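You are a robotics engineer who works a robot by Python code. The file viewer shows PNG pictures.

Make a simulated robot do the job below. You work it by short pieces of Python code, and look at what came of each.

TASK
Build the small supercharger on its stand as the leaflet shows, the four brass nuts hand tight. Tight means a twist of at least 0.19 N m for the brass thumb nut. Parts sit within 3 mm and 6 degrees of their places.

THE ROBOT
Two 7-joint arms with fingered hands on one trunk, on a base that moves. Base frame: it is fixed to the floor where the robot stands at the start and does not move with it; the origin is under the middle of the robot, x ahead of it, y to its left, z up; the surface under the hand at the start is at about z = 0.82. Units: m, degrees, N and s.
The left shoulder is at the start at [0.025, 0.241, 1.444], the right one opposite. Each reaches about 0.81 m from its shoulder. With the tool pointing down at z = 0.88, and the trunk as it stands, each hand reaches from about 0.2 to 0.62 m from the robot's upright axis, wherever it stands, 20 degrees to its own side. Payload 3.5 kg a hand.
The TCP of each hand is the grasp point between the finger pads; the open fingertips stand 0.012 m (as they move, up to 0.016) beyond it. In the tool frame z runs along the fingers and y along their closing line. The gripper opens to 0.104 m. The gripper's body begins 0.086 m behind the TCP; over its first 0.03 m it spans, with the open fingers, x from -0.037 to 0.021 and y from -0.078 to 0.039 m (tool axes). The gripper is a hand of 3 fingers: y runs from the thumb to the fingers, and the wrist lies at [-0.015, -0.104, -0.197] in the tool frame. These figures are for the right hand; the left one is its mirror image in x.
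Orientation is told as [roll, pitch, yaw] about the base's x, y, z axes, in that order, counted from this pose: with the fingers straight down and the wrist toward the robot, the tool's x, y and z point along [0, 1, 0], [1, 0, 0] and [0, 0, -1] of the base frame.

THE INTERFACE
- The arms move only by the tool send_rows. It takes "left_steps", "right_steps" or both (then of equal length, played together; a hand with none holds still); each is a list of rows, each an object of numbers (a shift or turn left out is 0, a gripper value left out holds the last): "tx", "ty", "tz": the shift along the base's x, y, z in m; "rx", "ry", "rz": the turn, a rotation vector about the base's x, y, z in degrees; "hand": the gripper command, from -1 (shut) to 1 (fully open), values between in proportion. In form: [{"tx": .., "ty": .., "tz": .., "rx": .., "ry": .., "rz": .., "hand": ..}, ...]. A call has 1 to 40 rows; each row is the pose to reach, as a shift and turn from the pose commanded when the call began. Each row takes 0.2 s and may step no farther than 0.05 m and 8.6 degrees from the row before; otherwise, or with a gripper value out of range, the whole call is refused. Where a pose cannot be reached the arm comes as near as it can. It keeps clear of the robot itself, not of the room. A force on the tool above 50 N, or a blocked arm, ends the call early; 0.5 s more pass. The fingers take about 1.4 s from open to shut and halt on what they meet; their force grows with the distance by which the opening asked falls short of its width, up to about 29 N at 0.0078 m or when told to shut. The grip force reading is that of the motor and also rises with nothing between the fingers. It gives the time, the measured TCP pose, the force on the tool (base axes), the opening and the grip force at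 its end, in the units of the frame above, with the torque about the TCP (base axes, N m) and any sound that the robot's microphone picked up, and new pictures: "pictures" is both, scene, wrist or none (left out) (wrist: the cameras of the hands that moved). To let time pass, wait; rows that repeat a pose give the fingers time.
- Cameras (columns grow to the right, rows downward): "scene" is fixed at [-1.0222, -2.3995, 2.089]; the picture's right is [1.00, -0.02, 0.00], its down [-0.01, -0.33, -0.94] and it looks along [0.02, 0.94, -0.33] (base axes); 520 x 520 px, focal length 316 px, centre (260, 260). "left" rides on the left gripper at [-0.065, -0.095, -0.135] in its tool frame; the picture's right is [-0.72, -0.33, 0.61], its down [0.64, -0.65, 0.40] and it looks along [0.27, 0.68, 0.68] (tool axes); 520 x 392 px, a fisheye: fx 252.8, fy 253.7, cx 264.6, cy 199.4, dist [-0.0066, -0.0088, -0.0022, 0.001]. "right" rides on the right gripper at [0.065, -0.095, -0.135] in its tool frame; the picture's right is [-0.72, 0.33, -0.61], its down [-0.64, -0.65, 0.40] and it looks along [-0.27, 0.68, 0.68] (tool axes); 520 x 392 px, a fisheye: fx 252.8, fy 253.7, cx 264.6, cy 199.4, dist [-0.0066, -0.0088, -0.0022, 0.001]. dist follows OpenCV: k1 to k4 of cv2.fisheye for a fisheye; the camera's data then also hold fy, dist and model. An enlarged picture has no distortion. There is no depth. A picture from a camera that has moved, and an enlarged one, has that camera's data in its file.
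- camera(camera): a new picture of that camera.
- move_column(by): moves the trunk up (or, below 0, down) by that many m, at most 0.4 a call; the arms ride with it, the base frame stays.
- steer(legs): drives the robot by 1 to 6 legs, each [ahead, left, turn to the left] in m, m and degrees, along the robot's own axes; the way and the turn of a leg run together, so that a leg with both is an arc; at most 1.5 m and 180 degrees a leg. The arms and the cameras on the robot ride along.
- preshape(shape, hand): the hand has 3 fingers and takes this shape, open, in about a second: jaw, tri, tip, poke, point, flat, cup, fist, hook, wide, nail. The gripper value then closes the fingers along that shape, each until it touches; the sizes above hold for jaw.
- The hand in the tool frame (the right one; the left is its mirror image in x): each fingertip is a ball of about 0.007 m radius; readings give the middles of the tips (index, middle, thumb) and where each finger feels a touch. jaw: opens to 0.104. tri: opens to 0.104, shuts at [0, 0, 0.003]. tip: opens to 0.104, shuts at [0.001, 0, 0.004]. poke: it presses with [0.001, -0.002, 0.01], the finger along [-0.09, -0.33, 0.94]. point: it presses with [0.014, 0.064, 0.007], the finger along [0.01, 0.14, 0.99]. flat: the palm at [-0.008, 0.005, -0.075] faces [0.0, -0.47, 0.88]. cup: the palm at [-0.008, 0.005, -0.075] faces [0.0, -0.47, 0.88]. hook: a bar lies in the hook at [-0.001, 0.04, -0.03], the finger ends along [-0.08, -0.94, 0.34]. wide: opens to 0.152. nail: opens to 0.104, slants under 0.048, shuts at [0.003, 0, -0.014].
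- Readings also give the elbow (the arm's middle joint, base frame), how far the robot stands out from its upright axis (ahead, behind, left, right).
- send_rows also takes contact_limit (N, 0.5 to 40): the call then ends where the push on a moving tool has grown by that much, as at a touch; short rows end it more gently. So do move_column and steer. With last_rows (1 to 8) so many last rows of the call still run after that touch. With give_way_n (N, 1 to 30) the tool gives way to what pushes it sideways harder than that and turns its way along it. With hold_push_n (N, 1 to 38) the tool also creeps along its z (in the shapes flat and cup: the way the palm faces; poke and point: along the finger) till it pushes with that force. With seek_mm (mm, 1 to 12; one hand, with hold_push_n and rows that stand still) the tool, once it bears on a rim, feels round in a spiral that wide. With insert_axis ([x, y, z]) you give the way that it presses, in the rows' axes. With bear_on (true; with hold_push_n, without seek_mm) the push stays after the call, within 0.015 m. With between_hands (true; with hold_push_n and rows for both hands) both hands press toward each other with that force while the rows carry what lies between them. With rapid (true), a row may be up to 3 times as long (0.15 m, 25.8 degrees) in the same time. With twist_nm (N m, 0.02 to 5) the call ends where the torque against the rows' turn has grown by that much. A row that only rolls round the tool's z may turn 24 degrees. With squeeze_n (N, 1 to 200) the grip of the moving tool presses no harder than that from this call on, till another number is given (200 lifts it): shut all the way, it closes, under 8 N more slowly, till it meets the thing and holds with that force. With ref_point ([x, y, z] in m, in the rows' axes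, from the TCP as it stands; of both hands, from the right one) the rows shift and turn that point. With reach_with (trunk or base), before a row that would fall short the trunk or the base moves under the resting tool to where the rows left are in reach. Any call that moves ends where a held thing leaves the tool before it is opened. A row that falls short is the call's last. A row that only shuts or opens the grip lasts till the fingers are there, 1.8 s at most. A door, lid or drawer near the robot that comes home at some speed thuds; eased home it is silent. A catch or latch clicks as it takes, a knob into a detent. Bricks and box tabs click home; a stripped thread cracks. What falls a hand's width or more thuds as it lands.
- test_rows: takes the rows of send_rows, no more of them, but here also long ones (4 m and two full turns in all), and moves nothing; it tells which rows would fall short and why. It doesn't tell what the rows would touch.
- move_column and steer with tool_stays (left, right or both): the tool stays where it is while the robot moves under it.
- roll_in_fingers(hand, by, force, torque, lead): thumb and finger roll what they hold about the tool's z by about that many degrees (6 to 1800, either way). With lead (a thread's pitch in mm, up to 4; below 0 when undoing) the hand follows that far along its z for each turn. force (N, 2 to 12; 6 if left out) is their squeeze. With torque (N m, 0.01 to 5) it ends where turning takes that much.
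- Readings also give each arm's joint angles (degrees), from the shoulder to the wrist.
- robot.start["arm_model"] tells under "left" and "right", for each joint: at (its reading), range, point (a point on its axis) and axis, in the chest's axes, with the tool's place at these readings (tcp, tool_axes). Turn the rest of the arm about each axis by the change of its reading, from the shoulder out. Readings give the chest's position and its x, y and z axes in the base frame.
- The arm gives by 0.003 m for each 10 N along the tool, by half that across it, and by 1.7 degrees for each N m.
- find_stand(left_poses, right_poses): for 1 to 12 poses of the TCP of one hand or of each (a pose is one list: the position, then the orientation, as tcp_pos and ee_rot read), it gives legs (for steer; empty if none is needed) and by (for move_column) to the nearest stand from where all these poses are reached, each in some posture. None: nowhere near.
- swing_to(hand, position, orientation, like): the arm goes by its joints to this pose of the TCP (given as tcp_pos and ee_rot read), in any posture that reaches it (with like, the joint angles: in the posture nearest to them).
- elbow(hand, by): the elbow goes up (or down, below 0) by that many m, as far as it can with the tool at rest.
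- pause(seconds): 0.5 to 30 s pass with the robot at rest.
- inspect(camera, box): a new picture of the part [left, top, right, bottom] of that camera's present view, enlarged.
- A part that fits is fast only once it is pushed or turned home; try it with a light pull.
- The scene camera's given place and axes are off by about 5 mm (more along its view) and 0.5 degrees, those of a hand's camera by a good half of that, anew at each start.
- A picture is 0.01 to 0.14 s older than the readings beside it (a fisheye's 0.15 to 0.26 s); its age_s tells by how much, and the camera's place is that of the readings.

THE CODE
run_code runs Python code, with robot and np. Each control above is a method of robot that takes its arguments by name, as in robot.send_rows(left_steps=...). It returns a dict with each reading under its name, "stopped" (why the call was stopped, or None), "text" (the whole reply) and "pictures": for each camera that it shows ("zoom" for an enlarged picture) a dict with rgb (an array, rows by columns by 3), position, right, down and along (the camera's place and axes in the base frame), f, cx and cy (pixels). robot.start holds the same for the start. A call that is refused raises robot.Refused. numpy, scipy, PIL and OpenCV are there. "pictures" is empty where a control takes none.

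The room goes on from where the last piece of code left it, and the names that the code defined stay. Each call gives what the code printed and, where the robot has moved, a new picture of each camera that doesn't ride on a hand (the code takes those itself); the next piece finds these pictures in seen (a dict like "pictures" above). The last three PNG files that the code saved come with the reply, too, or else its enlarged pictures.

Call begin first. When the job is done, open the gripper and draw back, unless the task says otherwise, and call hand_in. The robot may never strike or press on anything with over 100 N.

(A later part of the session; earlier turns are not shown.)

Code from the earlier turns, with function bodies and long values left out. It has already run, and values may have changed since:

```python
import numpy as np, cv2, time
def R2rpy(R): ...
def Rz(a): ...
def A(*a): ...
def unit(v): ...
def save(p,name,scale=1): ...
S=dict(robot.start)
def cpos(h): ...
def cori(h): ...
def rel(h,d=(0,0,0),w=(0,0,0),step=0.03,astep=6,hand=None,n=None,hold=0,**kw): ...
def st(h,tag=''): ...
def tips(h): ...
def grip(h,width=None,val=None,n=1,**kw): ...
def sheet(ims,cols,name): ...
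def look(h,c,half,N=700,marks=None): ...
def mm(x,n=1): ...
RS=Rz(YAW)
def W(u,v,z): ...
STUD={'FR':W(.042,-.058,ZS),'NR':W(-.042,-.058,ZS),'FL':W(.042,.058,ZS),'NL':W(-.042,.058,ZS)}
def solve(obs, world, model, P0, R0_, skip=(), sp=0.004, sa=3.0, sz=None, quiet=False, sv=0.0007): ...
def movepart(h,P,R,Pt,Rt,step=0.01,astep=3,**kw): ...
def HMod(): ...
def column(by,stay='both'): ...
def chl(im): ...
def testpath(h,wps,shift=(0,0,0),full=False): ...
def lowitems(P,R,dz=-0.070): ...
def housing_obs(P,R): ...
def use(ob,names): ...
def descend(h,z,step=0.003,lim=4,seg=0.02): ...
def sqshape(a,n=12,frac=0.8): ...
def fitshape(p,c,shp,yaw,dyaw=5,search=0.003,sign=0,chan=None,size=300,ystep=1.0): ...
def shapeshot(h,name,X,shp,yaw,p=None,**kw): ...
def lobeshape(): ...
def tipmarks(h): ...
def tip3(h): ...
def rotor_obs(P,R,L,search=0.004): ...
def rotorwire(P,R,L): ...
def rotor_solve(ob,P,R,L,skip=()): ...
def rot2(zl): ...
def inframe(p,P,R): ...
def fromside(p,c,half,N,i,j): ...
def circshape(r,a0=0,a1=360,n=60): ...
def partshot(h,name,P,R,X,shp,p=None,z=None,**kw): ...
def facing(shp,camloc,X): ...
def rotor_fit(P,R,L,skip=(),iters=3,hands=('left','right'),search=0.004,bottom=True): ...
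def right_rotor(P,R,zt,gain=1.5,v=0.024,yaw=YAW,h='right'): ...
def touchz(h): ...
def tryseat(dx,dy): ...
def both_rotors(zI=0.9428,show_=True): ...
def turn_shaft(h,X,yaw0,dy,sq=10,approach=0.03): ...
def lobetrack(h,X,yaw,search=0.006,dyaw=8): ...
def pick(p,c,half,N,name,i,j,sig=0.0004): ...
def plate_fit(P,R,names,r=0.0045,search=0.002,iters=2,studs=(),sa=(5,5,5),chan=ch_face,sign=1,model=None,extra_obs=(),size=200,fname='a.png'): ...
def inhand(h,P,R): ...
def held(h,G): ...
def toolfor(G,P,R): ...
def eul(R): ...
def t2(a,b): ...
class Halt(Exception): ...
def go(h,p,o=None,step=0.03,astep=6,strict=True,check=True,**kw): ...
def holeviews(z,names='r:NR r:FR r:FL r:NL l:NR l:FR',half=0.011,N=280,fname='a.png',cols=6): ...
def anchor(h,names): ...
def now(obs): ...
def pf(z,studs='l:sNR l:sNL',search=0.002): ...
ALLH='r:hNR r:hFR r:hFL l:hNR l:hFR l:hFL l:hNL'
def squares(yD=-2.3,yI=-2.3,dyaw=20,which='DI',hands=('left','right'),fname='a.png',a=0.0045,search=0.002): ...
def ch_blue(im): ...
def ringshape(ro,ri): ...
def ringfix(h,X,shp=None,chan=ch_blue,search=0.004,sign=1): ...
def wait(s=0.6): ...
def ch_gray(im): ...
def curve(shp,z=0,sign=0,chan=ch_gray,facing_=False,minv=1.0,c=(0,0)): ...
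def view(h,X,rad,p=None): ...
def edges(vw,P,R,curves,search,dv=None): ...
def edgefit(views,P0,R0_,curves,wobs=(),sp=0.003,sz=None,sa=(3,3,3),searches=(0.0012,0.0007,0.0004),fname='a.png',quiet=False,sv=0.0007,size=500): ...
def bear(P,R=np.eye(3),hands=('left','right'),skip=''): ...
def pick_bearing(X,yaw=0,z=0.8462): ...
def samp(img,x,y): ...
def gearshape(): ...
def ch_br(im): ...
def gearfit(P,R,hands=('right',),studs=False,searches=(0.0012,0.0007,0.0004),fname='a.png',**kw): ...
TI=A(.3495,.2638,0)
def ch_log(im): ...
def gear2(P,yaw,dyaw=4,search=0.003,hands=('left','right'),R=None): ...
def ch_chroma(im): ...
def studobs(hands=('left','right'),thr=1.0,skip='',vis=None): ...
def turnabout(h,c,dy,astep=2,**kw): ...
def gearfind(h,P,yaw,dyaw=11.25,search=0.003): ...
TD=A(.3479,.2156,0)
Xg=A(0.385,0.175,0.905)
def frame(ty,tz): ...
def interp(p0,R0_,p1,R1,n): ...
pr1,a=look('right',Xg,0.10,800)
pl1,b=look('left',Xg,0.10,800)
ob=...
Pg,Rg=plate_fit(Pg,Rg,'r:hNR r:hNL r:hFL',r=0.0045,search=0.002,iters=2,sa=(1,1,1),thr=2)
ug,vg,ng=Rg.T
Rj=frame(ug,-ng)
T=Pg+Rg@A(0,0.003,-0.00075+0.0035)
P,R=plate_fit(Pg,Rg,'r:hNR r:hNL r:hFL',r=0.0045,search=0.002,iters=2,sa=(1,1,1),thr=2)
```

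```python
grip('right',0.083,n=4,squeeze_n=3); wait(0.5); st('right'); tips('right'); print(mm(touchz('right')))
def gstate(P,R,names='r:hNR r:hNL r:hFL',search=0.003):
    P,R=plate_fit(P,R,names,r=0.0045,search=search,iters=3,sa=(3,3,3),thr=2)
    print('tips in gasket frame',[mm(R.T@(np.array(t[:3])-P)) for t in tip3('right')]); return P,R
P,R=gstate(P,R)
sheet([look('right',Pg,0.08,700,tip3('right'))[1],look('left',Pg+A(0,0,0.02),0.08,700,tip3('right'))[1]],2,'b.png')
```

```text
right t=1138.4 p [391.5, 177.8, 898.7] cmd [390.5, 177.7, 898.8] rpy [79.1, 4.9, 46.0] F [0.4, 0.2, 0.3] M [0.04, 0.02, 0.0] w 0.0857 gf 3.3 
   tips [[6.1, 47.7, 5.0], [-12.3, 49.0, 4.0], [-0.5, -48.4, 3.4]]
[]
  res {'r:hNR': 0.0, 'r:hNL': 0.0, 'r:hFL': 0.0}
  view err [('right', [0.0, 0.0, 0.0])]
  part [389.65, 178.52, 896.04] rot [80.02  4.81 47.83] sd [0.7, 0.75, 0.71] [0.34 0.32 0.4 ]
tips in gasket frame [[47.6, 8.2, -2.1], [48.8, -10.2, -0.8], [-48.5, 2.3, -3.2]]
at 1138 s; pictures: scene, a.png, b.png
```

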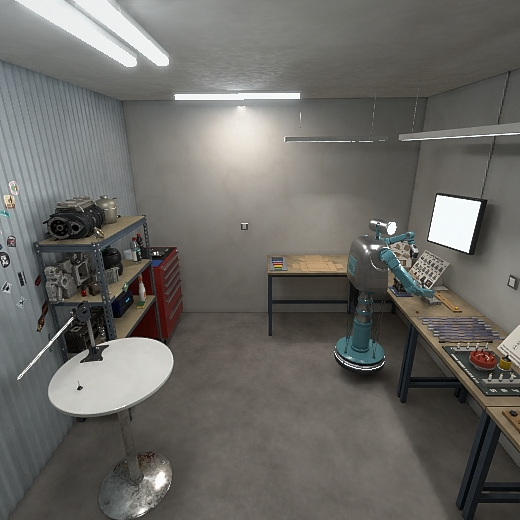

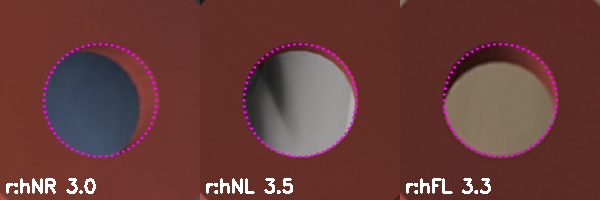

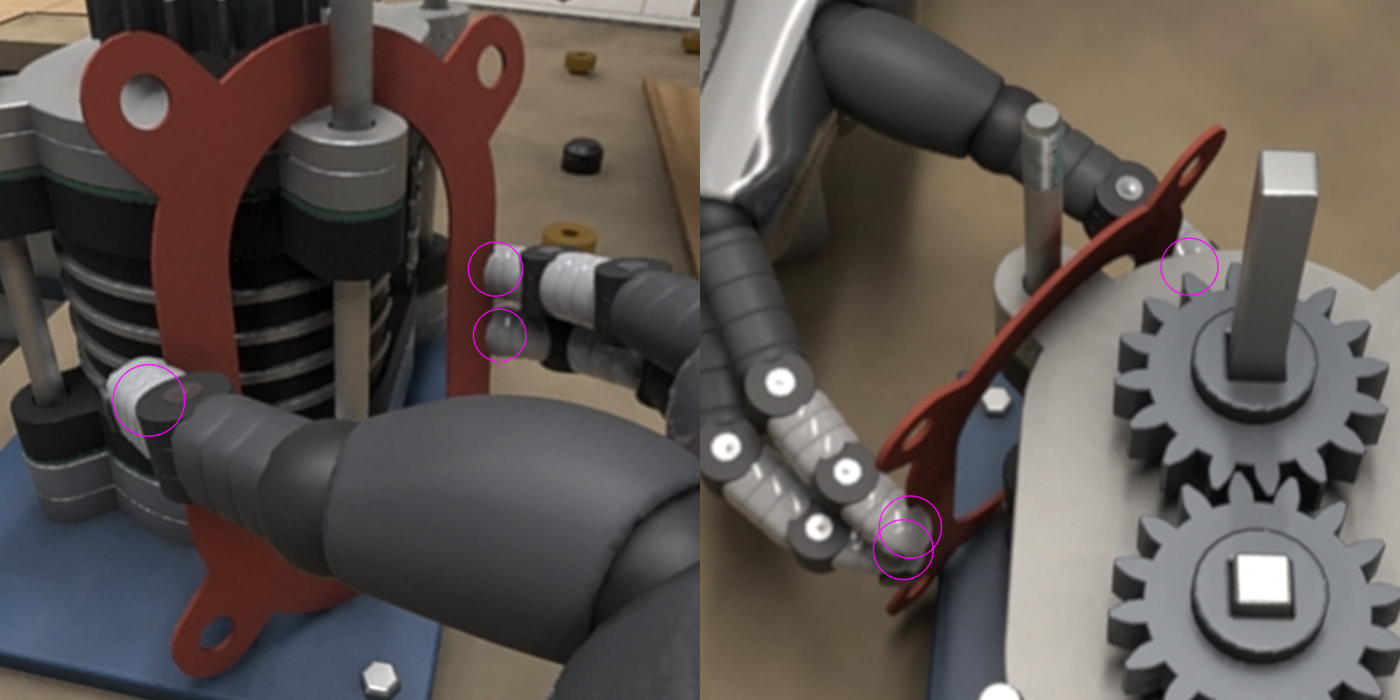

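```python
G=inhand('right',P,R)
rel('right',[0,0,0.012],step=0.003,contact_limit=5); st('right'); wait(0.5); tips('right')
P,R=gstate(*held('right',G)); G=inhand('right',P,R)
for k in range(2):
    wait(3); st('right'); tips('right'); P,R=gstate(*held('right',G)); G=inhand('right',P,R)
sheet([look('right',Pg,0.08,700,tip3('right'))[1],look('left',Pg+A(0,0,0.02),0.08,700,tip3('right'))[1]],2,'b.png')
```

```text
right t=1139.6 p [390.3, 176.9, 911.0] cmd [390.5, 177.6, 910.8] rpy [79.1, 4.9, 46.0] F [0.2, 0.5, -0.3] M [-0.01, 0.01, 0.04] w 0.0855 gf 2.7 
   tips [[6.4, 46.4, 5.3], [-12.3, 49.0, 4.0], [-0.3, -48.8, 3.3]]
  res {'r:hNR': 0.0, 'r:hNL': 0.0, 'r:hFL': 0.0}
  view err [('right', [0.0, 0.0, 0.0])]
  part [389.41, 177.55, 907.46] rot [79.87  5.15 47.58] sd [0.7, 0.75, 0.71] [0.34 0.32 0.4 ]
tips in gasket frame [[47.0, 9.5, -2.8], [49.5, -9.1, -1.2], [-48.3, 2.9, -3.2]]
 right t=1143.1 p [390.3, 176.7, 910.9] cmd [390.5, 177.6, 910.8] rpy [79.1, 4.9, 46.0] F [-0.5, -0.6, 0.3] M [0.0, -0.01, -0.02] w 0.0855 gf 2.9 
   tips [[6.4, 46.4, 5.3], [-12.3, 49.0, 4.0], [-0.3, -48.8, 3.3]]
  res {'r:hNR': 0.0, 'r:hNL': 0.0, 'r:hFL': 0.0}
  view err [('right', [0.0, 0.0, 0.0])]
  part [389.37, 177.6, 907.44] rot [79.95  5.13 47.63] sd [0.7, 0.75, 0.71] [0.34 0.32 0.4 ]
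tips in gasket frame [[47.0, 9.5, -2.7], [49.5, -9.2, -1.1], [-48.3, 2.9, -3.2]]
 right t=1146.1 p [390.3, 176.7, 910.9] cmd [390.5, 177.6, 910.8] rpy [79.1, 4.9, 46.0] F [-0.1, -0.1, -0.3] M [0.02, -0.02, 0.02] w 0.0855 gf 2.9 
   tips [[6.4, 46.4, 5.3], [-12.3, 49.0, 4.0], [-0.3, -48.8, 3.3]]
  res {'r:hNR': 0.0, 'r:hNL': 0.0, 'r:hFL': 0.0}
  view err [('right', [0.0, 0.0, 0.0])]
  part [389.37, 177.6, 907.42] rot [79.95  5.13 47.63] sd [0.7, 0.75, 0.71] [0.34 0.32 0.4 ]
tips in gasket frame [[47.0, 9.5, -2.7], [49.5, -9.1, -1.1], [-48.3, 3.0, -3.2]]
at 1146 s; pictures: scene, a.png, b.png
```

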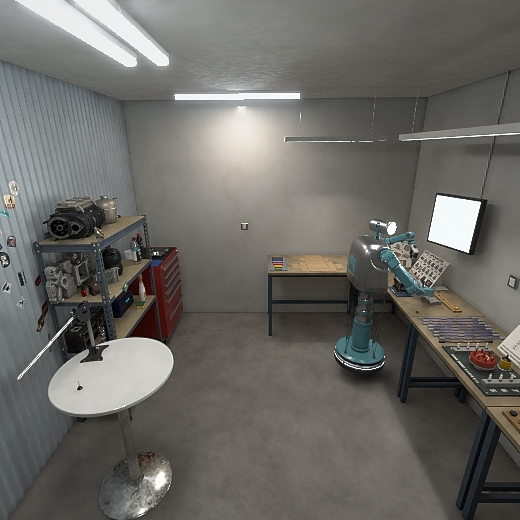

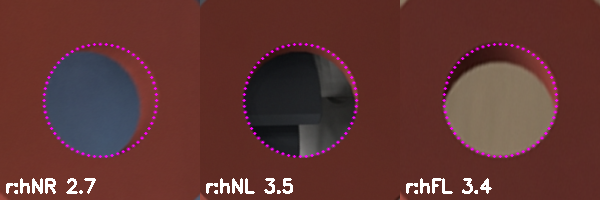

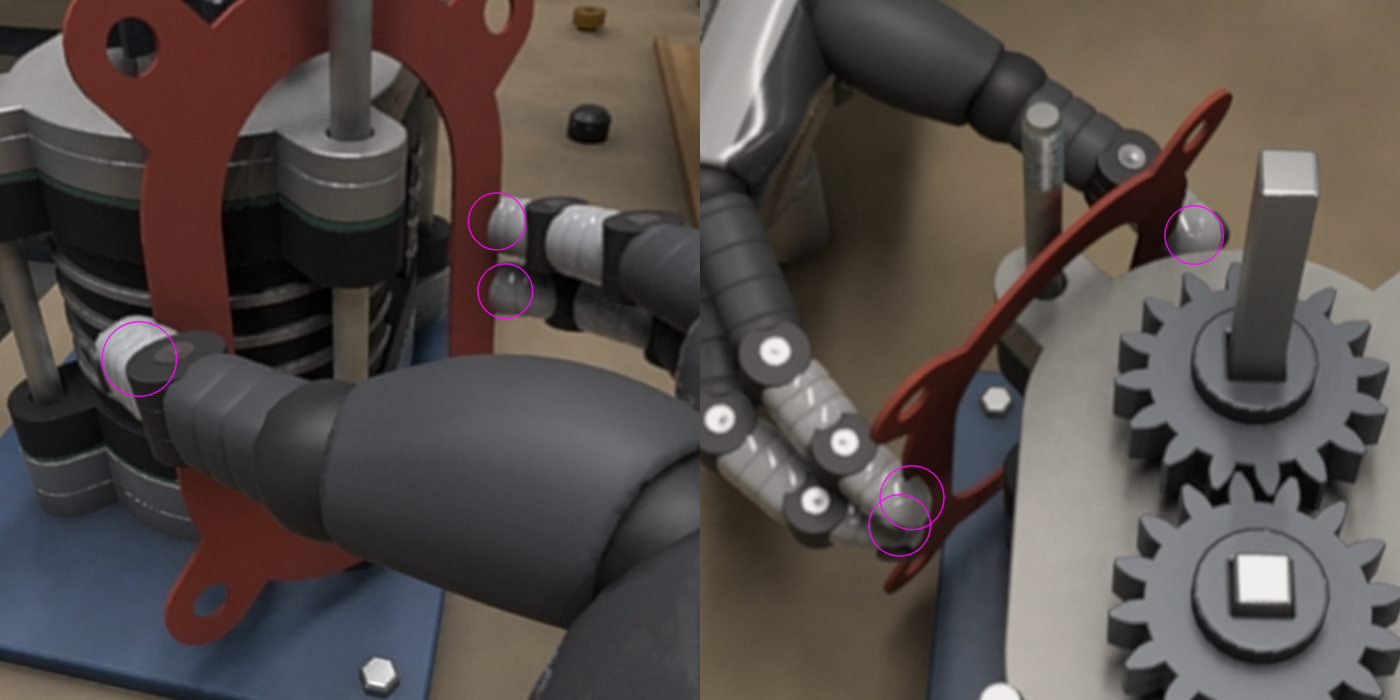

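```python
print('stud in gasket frame',mm(R.T@(A(*STUD['FR'][:2],0.967)-P)))
nh=unit([R[0,2],R[1,2],0])
rel('right',A(0,0,0.049)-nh*0.001,step=0.003,contact_limit=5); st('right'); stp=S['stopped']; wait(0.5); tips('right')
P,R=gstate(*held('right',G)); G=inhand('right',P,R); print('inner top',mm(P+R@A(0,0.054,0)))
a=look('right',P,0.09,700)[1]
if not stp and (P+R@A(0,0.054,0))[2]>1.004:
    rel('right',nh*0.045,step=0.004,contact_limit=5); st('right'); wait(0.5); P,R=gstate(*held('right',G)); G=inhand('right',P,R)
sheet([a,look('left',P,0.1,700)[1]],2,'b.png')
```

```text
stud in gasket frame [-3.9, 59.0, 8.1]
 right t=1150.0 p [391.2, 177.9, 960.3] cmd [390.0, 178.2, 959.9] rpy [79.1, 4.9, 46.0] F [-0.3, 0.1, 0.3] M [0.0, -0.02, 0.01] w 0.0855 gf 3.0 
   tips [[6.4, 46.4, 5.3], [-12.3, 49.0, 4.0], [-0.3, -48.8, 3.3]]
  res {'r:hNR': 0.0, 'r:hNL': 0.0, 'r:hFL': 0.0}
  view err [('right', [-0.0, 0.0, -0.0])]
  part [390.27, 178.61, 957.39] rot [79.9   5.16 47.53] sd [0.7, 0.75, 0.71] [0.34 0.32 0.4 ]
tips in gasket frame [[45.8, 8.7, -3.7], [48.3, -9.9, -2.1], [-49.4, 2.1, -4.0]]
inner top [386.5, 188.5, 1010.3]
 right t=1153.2 p [425.1, 148.4, 961.1] cmd [423.9, 148.4, 960.1] rpy [79.1, 4.9, 46.0] F [-0.6, -0.1, -0.6] M [0.02, -0.01, 0.01] w 0.0855 gf 3.0 
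  res {'r:hNR': 0.0, 'r:hNL': 0.0, 'r:hFL': 0.0}
  view err [('right', [0.0, 0.0, 0.0])]
  part [423.03, 148.8, 956.94] rot [80.05  5.13 47.69] sd [0.7, 0.75, 0.71] [0.34 0.32 0.4 ]
tips in gasket frame [[46.5, 9.2, -2.6], [49.1, -9.5, -1.0], [-48.7, 2.6, -3.2]]
at 1154 s; pictures: scene, a.png, b.png
```

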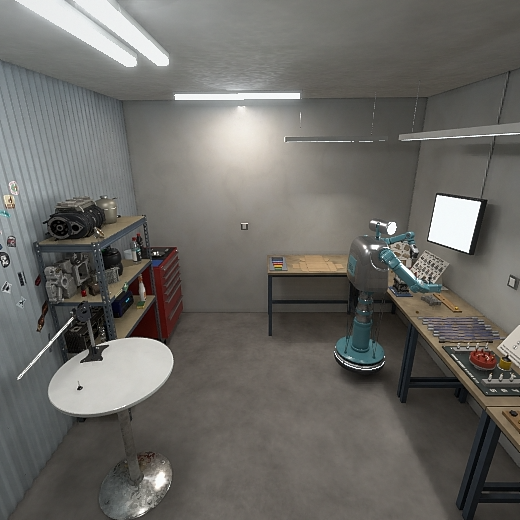

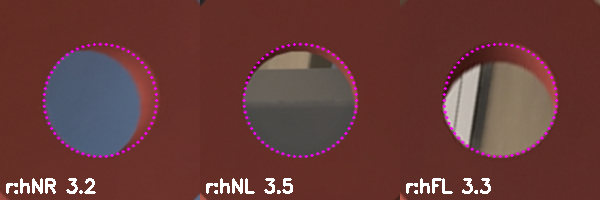

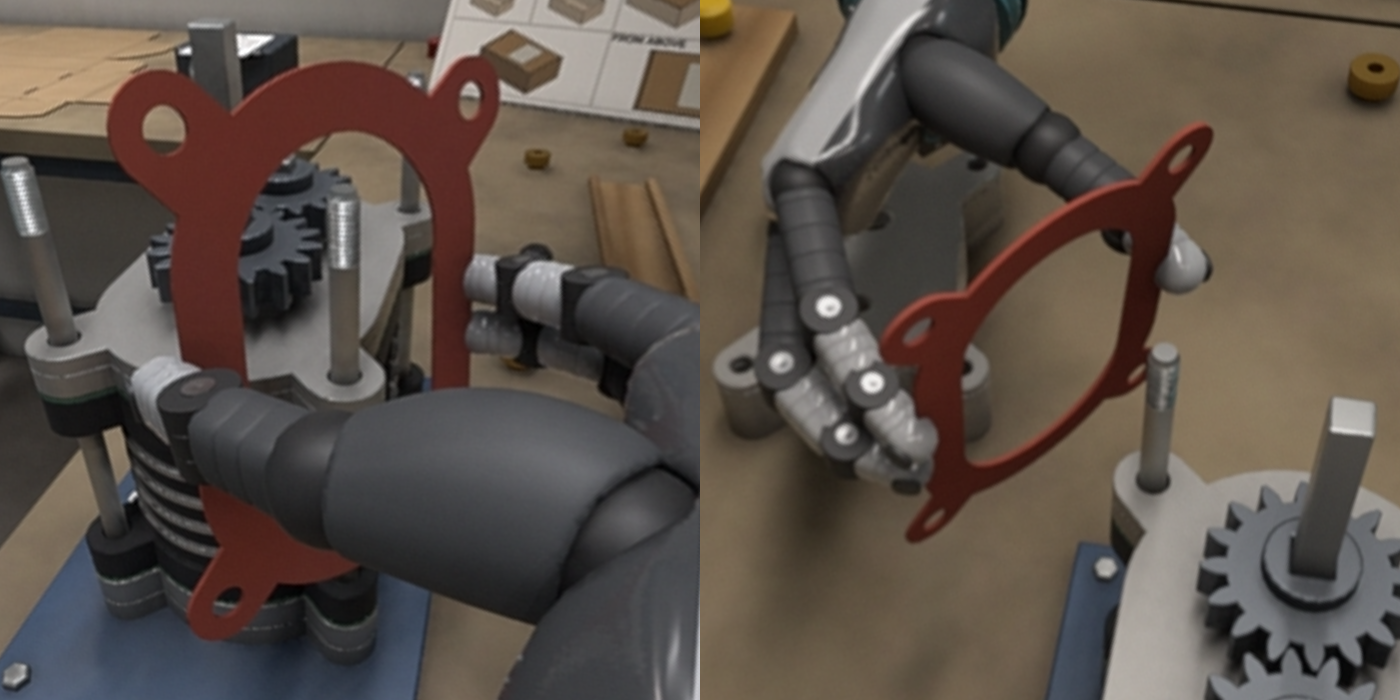

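```python
Tl,Tlo=toolfor(G,A(0.39,0.05,0.93),RS); Tp,To=toolfor(G,W(0,0,1.055),RS); print(mm(Tl),R2rpy(Tlo))
mid=A(0.41,0.07,0.95)
print(testpath('right',[(mid,cori('right'))]+interp(mid,cori('right'),Tl,Tlo,5)+[(A(Tl[0],Tl[1],Tp[2]),To),(Tp,To),(Tp-A(0,0,0.1),To)]))
go('right',mid,step=0.008); go('right',Tl,Tlo,step=0.008,astep=3); wait(0.5); st('right'); tips('right')
P,R=gstate(*held('right',G),names='r:hNR r:hNL r:hFL'); G=inhand('right',P,R)
save(look('right',P,0.09,700)[1],'b.png')
```

```text
[390.1, 52.9, 931.5] [-0.79932219 -1.6282814  -2.33268614]
every row is in reach
 right t=1163.4 p [390.0, 53.1, 931.8] cmd [390.1, 53.0, 931.5] rpy [-0.9, -1.4, -2.1] F [0.9, 0.0, -0.4] M [0.0, 0.02, -0.02] w 0.0855 gf 3.0 
   tips [[6.4, 46.4, 5.3], [-12.3, 49.0, 4.0], [-0.3, -48.8, 3.3]]
  res {'r:hNR': 0.0, 'r:hNL': 0.0, 'r:hFL': 0.0}
  view err [('right', [-0.0, -0.0, -0.0])]
  part [389.75, 50.08, 930.57] rot [ 0.24  0.13 -2.12] sd [0.72, 0.7, 0.73] [0.42 0.41 0.17]
tips in gasket frame [[46.8, 9.1, -3.1], [49.3, -9.6, -1.4], [-48.4, 2.7, -3.8]]
at 1163 s; pictures: scene, a.png, b.png
```

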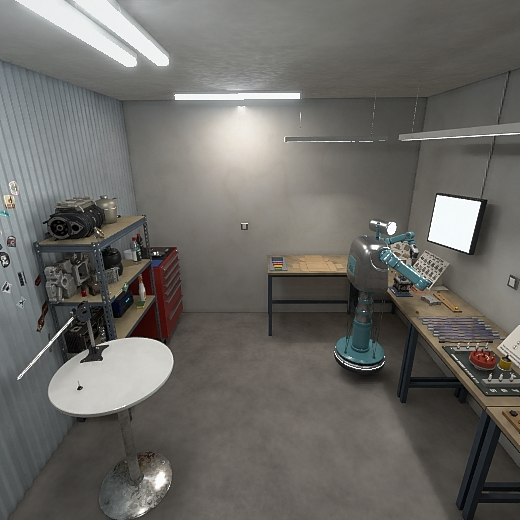

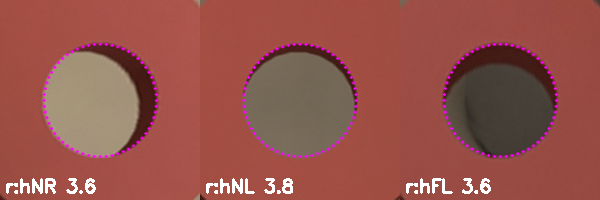

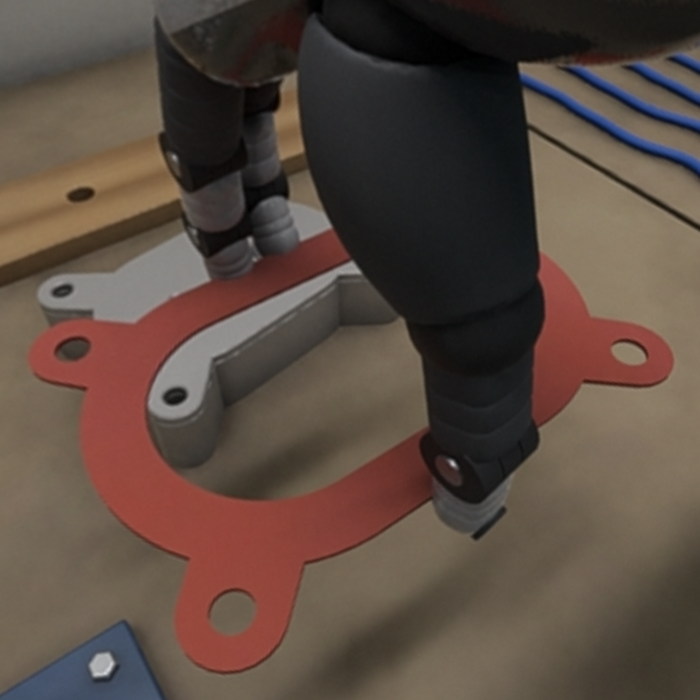

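```python
go('left',[0.47,0.40,1.10],[0,10,-70])
Tp,To=toolfor(G,W(0,0,1.055),RS)
go('right',[0.38,0.06,Tp[2]],To,step=0.012); go('right',Tp,To,step=0.012); go('right',Tp-A(0,0,0.028),step=0.005,contact_limit=4); wait(0.5); st('right')
VIS='l:sFL l:sNL l:sFR l:sNR r:sNR r:sFL r:sNL r:sFR'
NM='r:hNR r:hNL r:hFL l:hNL l:hFL l:hNR'
def gfit(P,R,search=0.002,thr=1.5):
    P,R=plate_fit(P,R,NM,r=0.0045,search=search,iters=2,extra_obs=studobs(thr=thr),thr=1.6); print('off',mm(P-W(0,0,P[2])),eul(RS.T@R)); return P,R
P,R=gfit(*held('right',G))
sheet([look('left',P,0.09,700)[1],look('right',P,0.09,700)[1]],2,'b.png')
```

```text
right t=1172.6 p [350.0, 242.9, 1028.2] cmd [349.4, 242.8, 1028.0] rpy [-0.9, -1.6, -2.4] F [-0.6, 0.2, -0.4] M [-0.01, -0.02, 0.0] w 0.0855 gf 3.1 
  res {'r:hNR': 0.1, 'r:hNL': 0.2, 'r:hFL': 0.2, 'l:hNL': 0.2, 'l:hFL': 0.2, 'l:hNR': 0.2, 'l:sFL': 0.2, 'l:sNL': 0.2, 'r:sNR': 0.3, 'r:sNL': 0.2}
  view err [('right', [0.7, 0.3, -0.2]), ('left', [-0.3, -0.1, -0.0])]
  part [350.32, 240.26, 1026.24] rot [ 0.31 -0.07 -2.46] sd [0.15, 0.18, 0.3] [0.2  0.26 0.1 ]
off [1.4, 0.4, 0.0] [0.31, -0.07, -0.18]
at 1173 s; pictures: scene, studs.png, a.png, b.png
```

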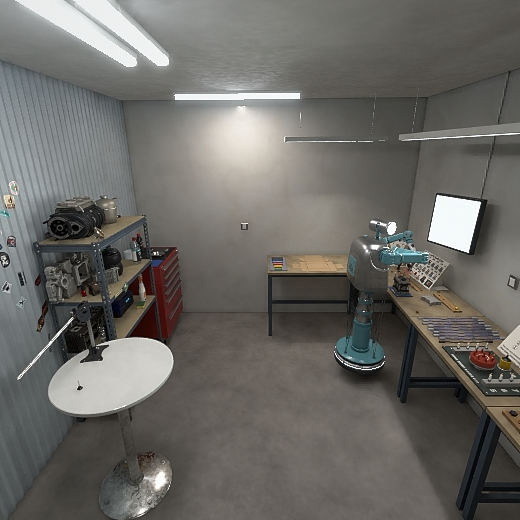

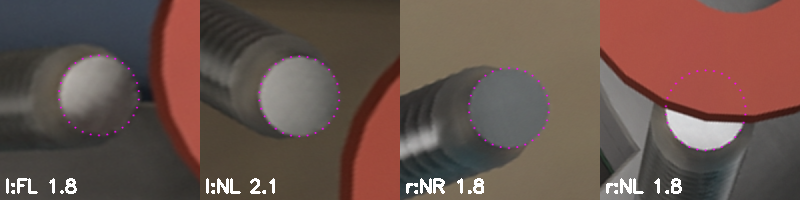

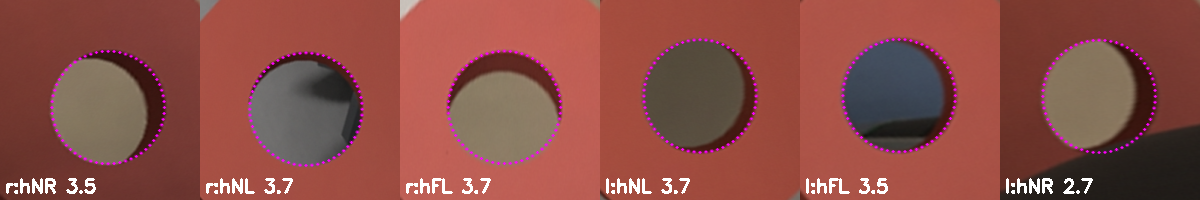

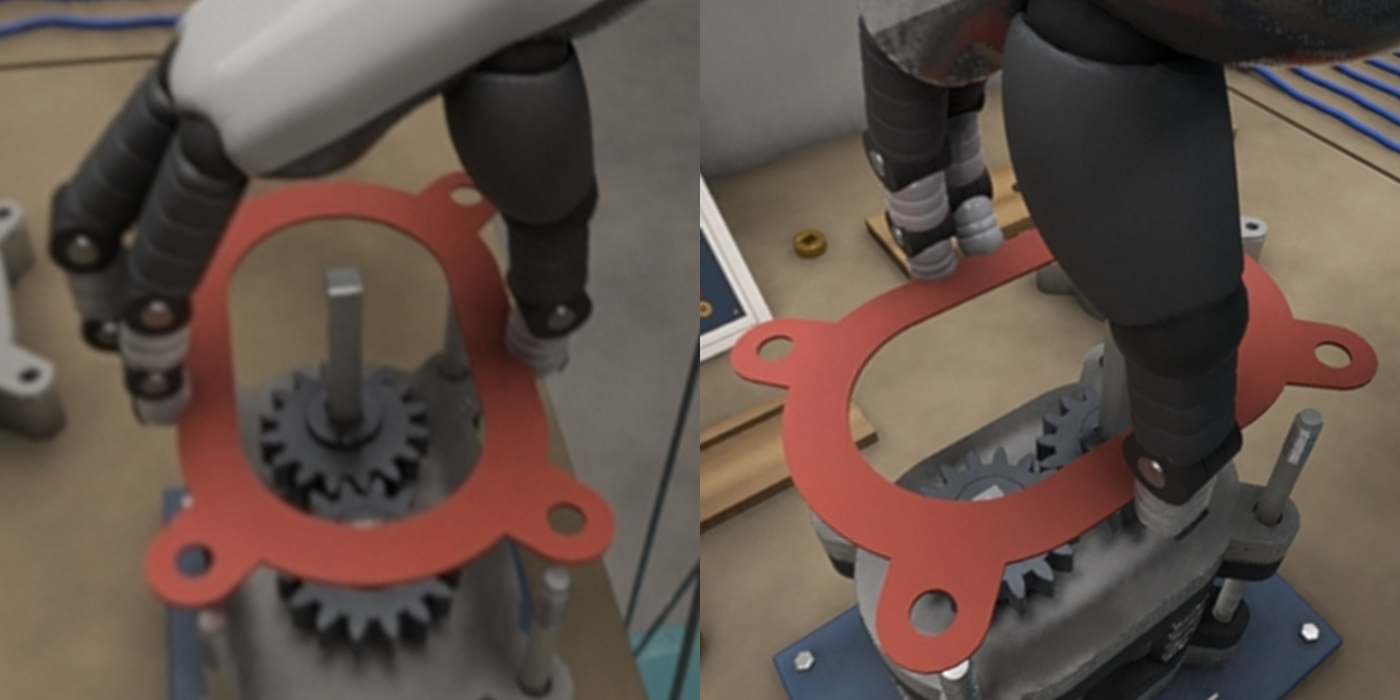

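```python
movepart('right',P,R,W(0,0,1.0022),RS,step=0.004,contact_limit=4); wait(0.5); st('right')
VIS='l:sFL l:sNL r:sNR r:sFL r:sNL'
P,R=gfit(W(0,0,1.002),RS)
_=holeviews(1.0,'r:NR r:NL r:FL l:NL l:FL',fname='b.png')
```

```text
right t=1174.9 p [349.3, 242.6, 1004.6] cmd [348.2, 242.5, 1004.0] rpy [-1.3, -1.7, -2.3] F [0.4, 0.7, 0.2] M [0.03, -0.04, -0.01] w 0.0855 gf 2.8 
  res {'r:hNR': 0.1, 'r:hNL': 0.1, 'r:hFL': 0.0, 'l:hNL': 0.1, 'l:hFL': 0.1, 'l:sFL': 0.3, 'l:sNL': 0.1, 'r:sNL': 0.3}
  view err [('right', [0.4, -0.3, 0.1]), ('left', [-0.4, -0.1, -0.1])]
  part [349.09, 239.24, 1003.05] rot [-0.18 -0.08 -2.33] sd [0.19, 0.19, 0.42] [0.28 0.28 0.14]
off [0.1, -0.6, 0.0] [-0.18, -0.08, -0.06]
at 1175 s; pictures: scene, studs.png, a.png, b.png
```

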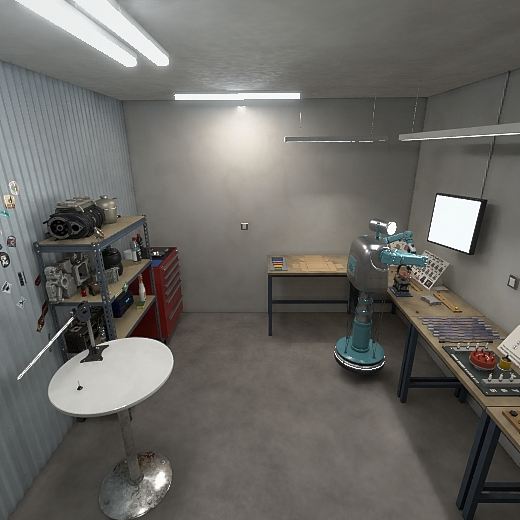

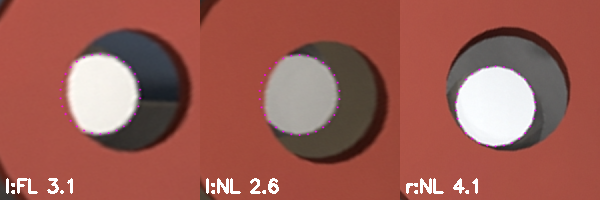

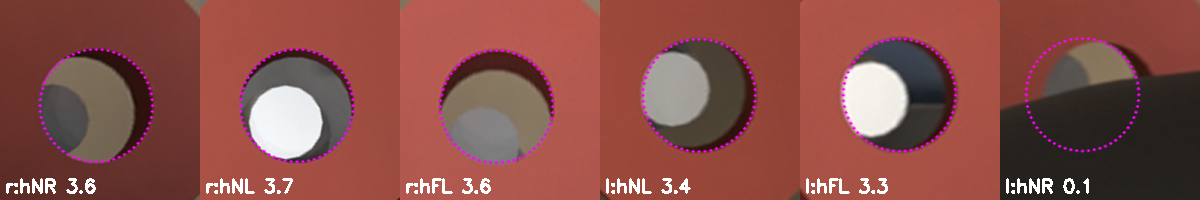

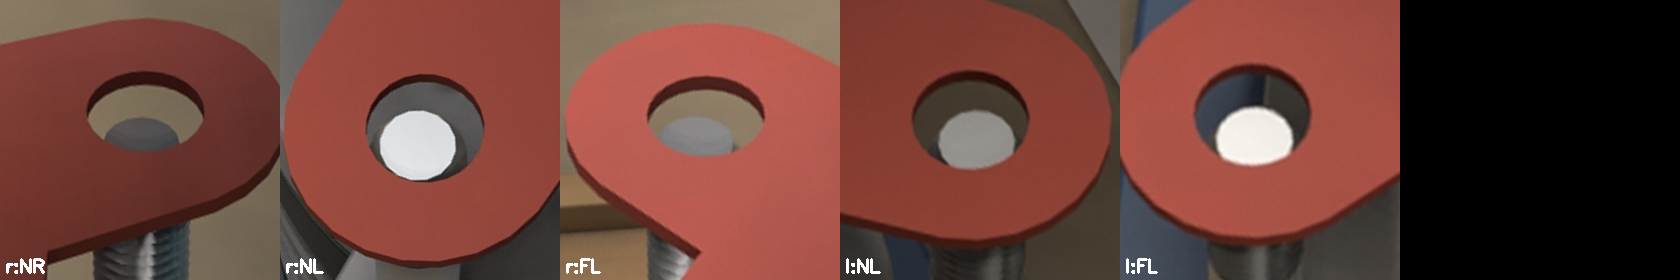

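```python
NM='r:hNR r:hNL r:hFL l:hNL l:hFL'; VIS='l:sFL l:sNL r:sNR r:sFL r:sNL'
for z in (0.996,0.989,0.980):
    e=W(0,0,z)-P; e[:2]=np.clip(e[:2]*0.8,-0.0006,0.0006)
    rel('right',[e[0],e[1],0],n=1); rel('right',[0,0,e[2]],step=0.002,contact_limit=3); stp=S['stopped']; wait(0.5); st('right')
    P,R=plate_fit(W(0,0,z),RS,NM,r=0.0045,search=0.002,iters=2,extra_obs=studobs(thr=1.3),thr=1.3); print('off',mm(P-W(0,0,z)),eul(RS.T@R))
    if stp or abs(P[2]-z)>0.002 or max(map(abs,eul(RS.T@R)))>1.5: break
sheet([look('left',P,0.09,700)[1],look('right',P,0.09,700)[1]],2,'b.png')
```

```text
right t=1176.8 p [348.2, 242.8, 996.8] cmd [348.1, 243.0, 997.0] rpy [-1.3, -1.7, -2.3] F [0.2, 1.3, 0.0] M [0.01, -0.02, -0.03] w 0.0855 gf 2.9 
  res {'r:hNR': 0.7, 'r:hNL': 0.6, 'r:hFL': 0.8, 'l:hNL': 0.5, 'l:hFL': 2.1, 'l:sFL': 0.9, 'l:sNL': 0.5, 'r:sNR': 0.8, 'r:sFL': 0.6, 'r:sNL': 0.2}
  view err [('right', [0.3, -0.6, 0.0]), ('left', [-0.5, -0.5, -0.2])]
  part [348.36, 239.46, 994.75] rot [-1.15  0.01 -2.33] sd [0.17, 0.16, 0.27] [0.25 0.29 0.12]
off [-0.6, -0.4, -1.2] [-1.15, 0.01, -0.06]
 right t=1178.7 p [348.9, 243.1, 990.7] cmd [348.6, 243.3, 991.2] rpy [-1.3, -1.7, -2.3] F [0.4, 0.0, 0.3] M [-0.01, 0.01, 0.03] w 0.0855 gf 3.2 
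  res {'r:hNR': 0.0, 'r:hNL': 0.1, 'r:hFL': 0.0, 'l:hNL': 0.1, 'l:hFL': 0.2, 'l:sFL': 0.3, 'l:sNL': 0.1, 'r:sNR': 0.4, 'r:sFL': 0.3, 'r:sNL': 0.5}
  view err [('right', [-0.3, -0.1, 0.6]), ('left', [-0.3, -0.1, 0.0])]
  part [348.27, 240.56, 989.94] rot [-1.87 -0.07 -2.26] sd [0.16, 0.15, 0.26] [0.25 0.28 0.12]
off [-0.7, 0.7, 0.9] [-1.87, -0.07, 0.02]
at 1179 s; pictures: scene, studs.png, a.png, b.png
```

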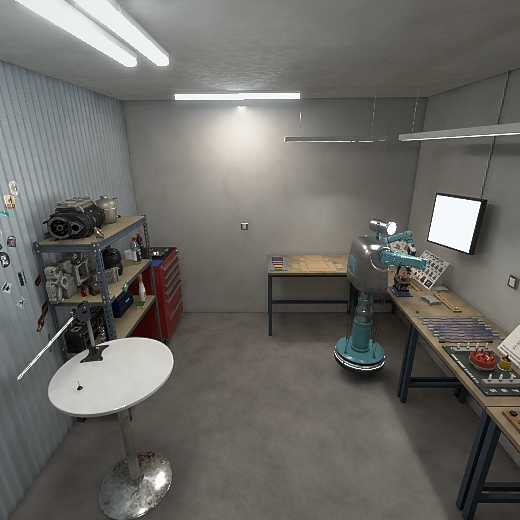

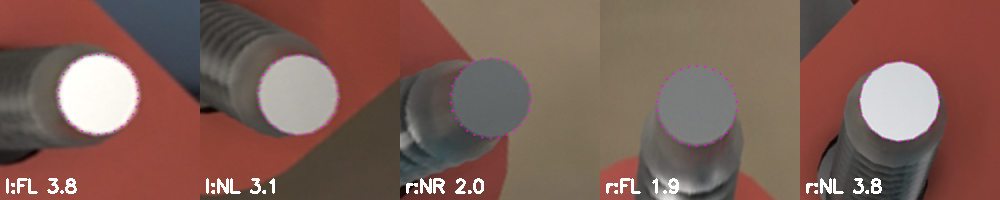

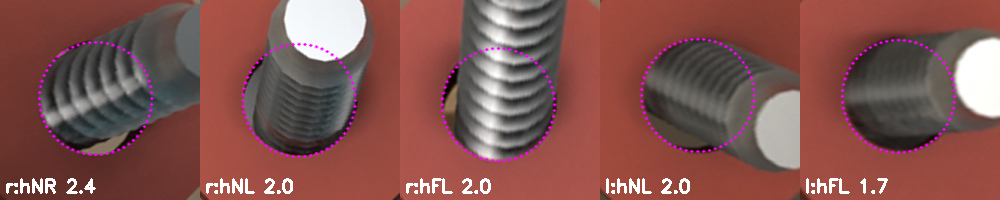

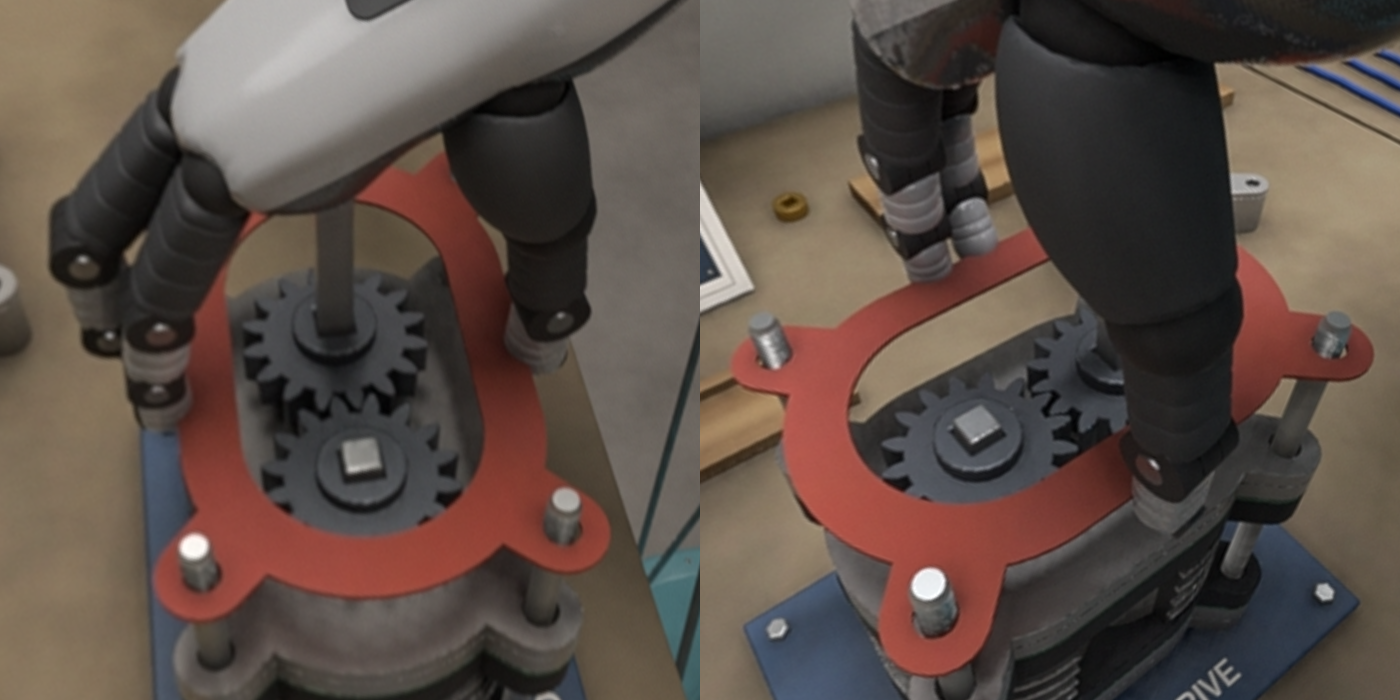

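```python
for z in (0.983,0.975,0.962):
    e=W(0,0,z)-P; e[:2]=np.clip(e[:2]*0.8,-0.0006,0.0006)
    rel('right',[e[0],e[1],0],n=1); rel('right',[0,0,e[2]],step=0.002,contact_limit=3); stp=S['stopped']; wait(0.5); st('right')
    P,R=plate_fit(W(0,0,z),R,NM,r=0.0045,search=0.0025,iters=2,extra_obs=studobs(thr=1.3),thr=1.3); print('off',mm(P-W(0,0,z)),eul(RS.T@R))
    if stp or abs(P[2]-z)>0.0025 or max(map(abs,eul(RS.T@R)))>4: break
sheet([look('left',P,0.09,700)[1],look('right',P,0.09,700)[1]],2,'b.png')
```

```text
right t=1181.2 p [348.4, 242.6, 983.1] cmd [349.1, 242.8, 984.3] rpy [-1.3, -1.7, -2.3] F [0.4, 0.1, -0.1] M [-0.03, -0.01, 0.03] w 0.0855 gf 2.8 
  res {'r:hNR': 0.1, 'r:hNL': 0.2, 'r:hFL': 0.5, 'l:hNL': 0.3, 'l:hFL': 0.8, 'l:sFL': 0.4, 'l:sNL': 0.3, 'r:sNR': 0.3, 'r:sFL': 0.5, 'r:sNL': 0.3}
  view err [('right', [0.2, -0.4, 0.3]), ('left', [-0.5, -0.3, -0.1])]
  part [348.96, 239.38, 982.17] rot [-0.71 -0.17 -2.33] sd [0.16, 0.16, 0.26] [0.25 0.28 0.12]
off [0.0, -0.5, -0.8] [-0.71, -0.17, -0.05]
 right t=1183.3 p [349.0, 244.5, 976.5] cmd [349.1, 243.2, 977.1] rpy [-1.3, -1.7, -2.3] F [0.1, 0.0, 0.3] M [0.0, -0.02, -0.02] w 0.0855 gf 2.9 
  res {'r:hNR': 0.1, 'r:hNL': 0.1, 'r:hFL': 0.2, 'l:hNL': 0.1, 'l:hFL': 0.2, 'l:sFL': 0.2, 'l:sNL': 0.0, 'r:sNR': 0.1, 'r:sFL': 0.7, 'r:sNL': 0.5}
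  view err [('right', [0.3, -0.9, 0.2]), ('left', [-0.4, -0.1, 0.0])]
  part [348.89, 240.47, 975.27] rot [-0.7  -0.11 -2.39] sd [0.17, 0.16, 0.25] [0.25 0.28 0.12]
off [-0.0, 0.6, 0.3] [-0.7, -0.11, -0.12]
 right t=1186.1 p [348.4, 242.1, 962.0] cmd [349.0, 242.6, 963.6] rpy [-1.3, -1.7, -2.3] F [0.0, -0.8, -0.2] M [0.01, -0.02, 0.06] w 0.0855 gf 3.3 
  res {'r:hNR': 0.1, 'r:hNL': 0.1, 'r:hFL': 0.3, 'l:hNL': 0.2, 'l:hFL': 0.4, 'l:sFL': 0.2, 'l:sNL': 0.2, 'r:sNR': 0.3, 'r:sFL': 0.4, 'r:sNL': 0.3}
  view err [('right', [-0.0, 0.0, 0.4]), ('left', [-0.4, -0.2, -0.1])]
  part [348.47, 239.79, 961.68] rot [-0.72 -0.15 -2.37] sd [0.17, 0.16, 0.25] [0.26 0.29 0.12]
off [-0.5, -0.1, -0.3] [-0.72, -0.15, -0.09]
at 1186 s; pictures: scene, studs.png, a.png, b.png
```

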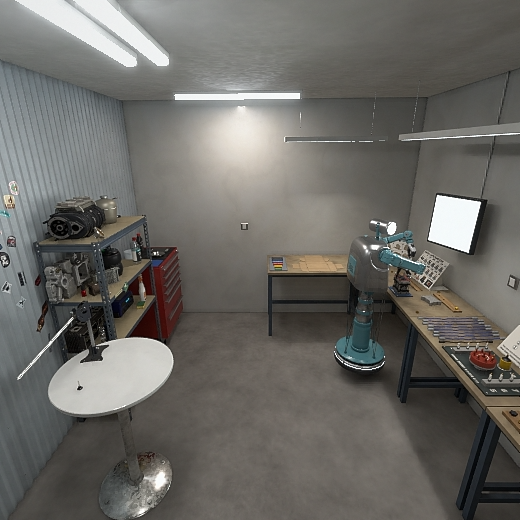

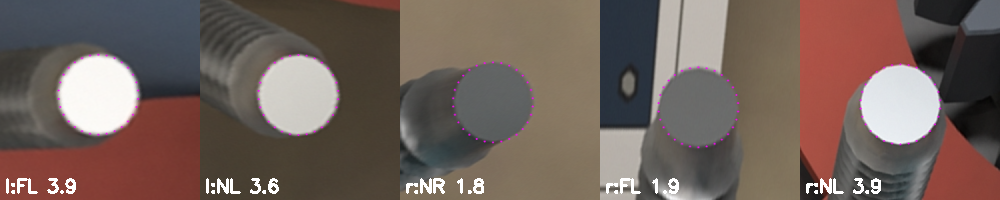

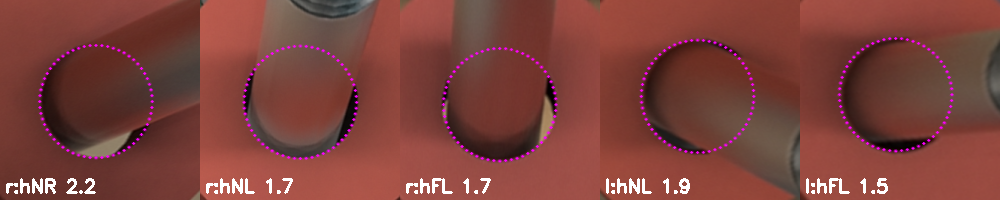

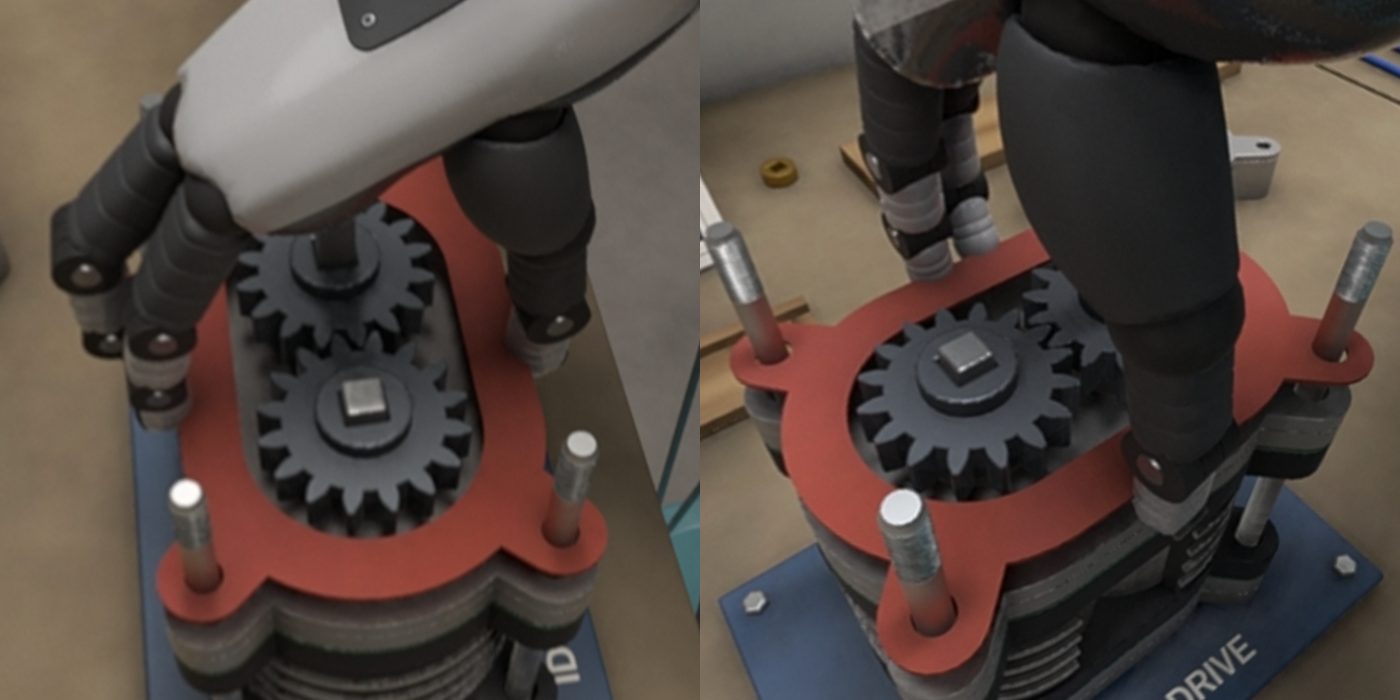

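```python
rel('right',[0.0003,0,-0.005],step=0.0015,contact_limit=2.5); st('right')
grip('right',val=1,n=3); st('right')
rel('right',[0,0,0.115],step=0.012,contact_limit=4); st('right')
grip('right',0.02,n=2); go('right',W(0.04,0,1.085),[0,10,5]); wait(0.5)
VIS='l:sFL l:sNL l:sFR l:sNR r:sNR r:sFL r:sNL r:sFR'
P,R=plate_fit(W(0,0,0.9489),RS,ALLH,r=0.0045,search=0.002,iters=2,extra_obs=studobs(thr=1.3),thr=1.2,fname='c.png'); print('off',mm(P-W(0,0,0)),eul(RS.T@R))
P,R=gear2(A(TI[0],TI[1],0.9672),-2.3,search=0.002,dyaw=10)
P,R=gear2(A(TD[0],TD[1],0.9672),-2.3,search=0.002,dyaw=10)
SQ=squares(fname='a.png',dyaw=10)
sheet([look('left',W(0,0,0.955),0.085,700)[1],look('right',W(0,0,0.955),0.085,700)[1]],2,'b.png')
```

```text
right t=1187.2 p [349.4, 242.6, 959.7] cmd [349.3, 242.6, 958.6] rpy [-1.2, -1.7, -2.3] F [1.4, 0.5, 3.4] M [0.06, 0.14, 0.0] w 0.0855 gf 3.1 
 right t=1188.6 p [349.3, 242.6, 959.4] cmd [349.3, 242.6, 958.6] rpy [-1.3, -1.7, -2.3] F [-0.8, 0.1, -0.6] M [-0.04, 0.0, 0.01] w 0.103 gf 0.0 
 right t=1193.6 p [348.6, 242.1, 1073.9] cmd [349.2, 242.5, 1073.6] rpy [-1.3, -1.7, -2.3] F [-0.4, 0.0, -0.4] M [0.02, -0.03, -0.03] w 0.103 gf 0.0 
  res {'r:hFR': 0.3, 'r:hFL': 0.2, 'l:hNR': 0.0, 'l:hFR': 0.1, 'l:hFL': 0.2, 'l:hNL': 0.1, 'l:sFR': 0.1, 'l:sNR': 0.2, 'l:sFL': 0.3, 'l:sNL': 0.0, 'r:sFR': 0.2, 'r:sNR': 0.2, 'r:sFL': 0.4, 'r:sNL': 0.1}
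  view err [('right', [0.6, -0.5, 0.5]), ('left', [-0.3, -0.2, 0.0])]
  part [349.56, 239.76, 948.57] rot [-0.13  0.25 -2.27] sd [0.15, 0.23, 0.41] [0.23 0.34 0.11]
off [0.6, -0.1, 948.6] [-0.13, 0.25, 0.01]
  coarse [349.4, 263.8, 967.2] [(-0.5, 2.4), (-0.7, 2.32)]
  edgefit [349.42, 263.99, 967.31] [-0.59, 0.31, -0.53] sc 0.000 n [160, 160] med 0.04 verr [('l', [-0.6, -0.9, -1.4]), ('r', [0.5, -0.5, 1.3])] studs [1.4, 1.1, 0.9, 1.0, 1.1, 1.1, 1.0, 0.9]
  coarse [348.1, 215.8, 966.9] [(-0.9, 1.74), (-0.9, 1.73)]
  edgefit [348.07, 215.66, 966.71] [-0.35, 0.2, -1.03] sc 0.004 n [146, 146] med 0.05 verr [('l', [-0.4, -0.7, -0.6]), ('r', [0.5, -0.4, 0.9])] studs [0.5, 0.6, 0.4, 1.0, 0.3, 0.5, 0.8, 0.8]
D [347.7, 215.5, 1027.9] off [-0.3, -0.4, -0.1] [(-0.3, 1.6), (-0.7, 2.3)]
I [349.2, 264.0, 977.1] off [-0.7, 0.2, 0.9] [(-0.3, 2.8), (-1.1, 3.2)]
at 1198 s; pictures: scene, studs.png, a.png, b.png
```

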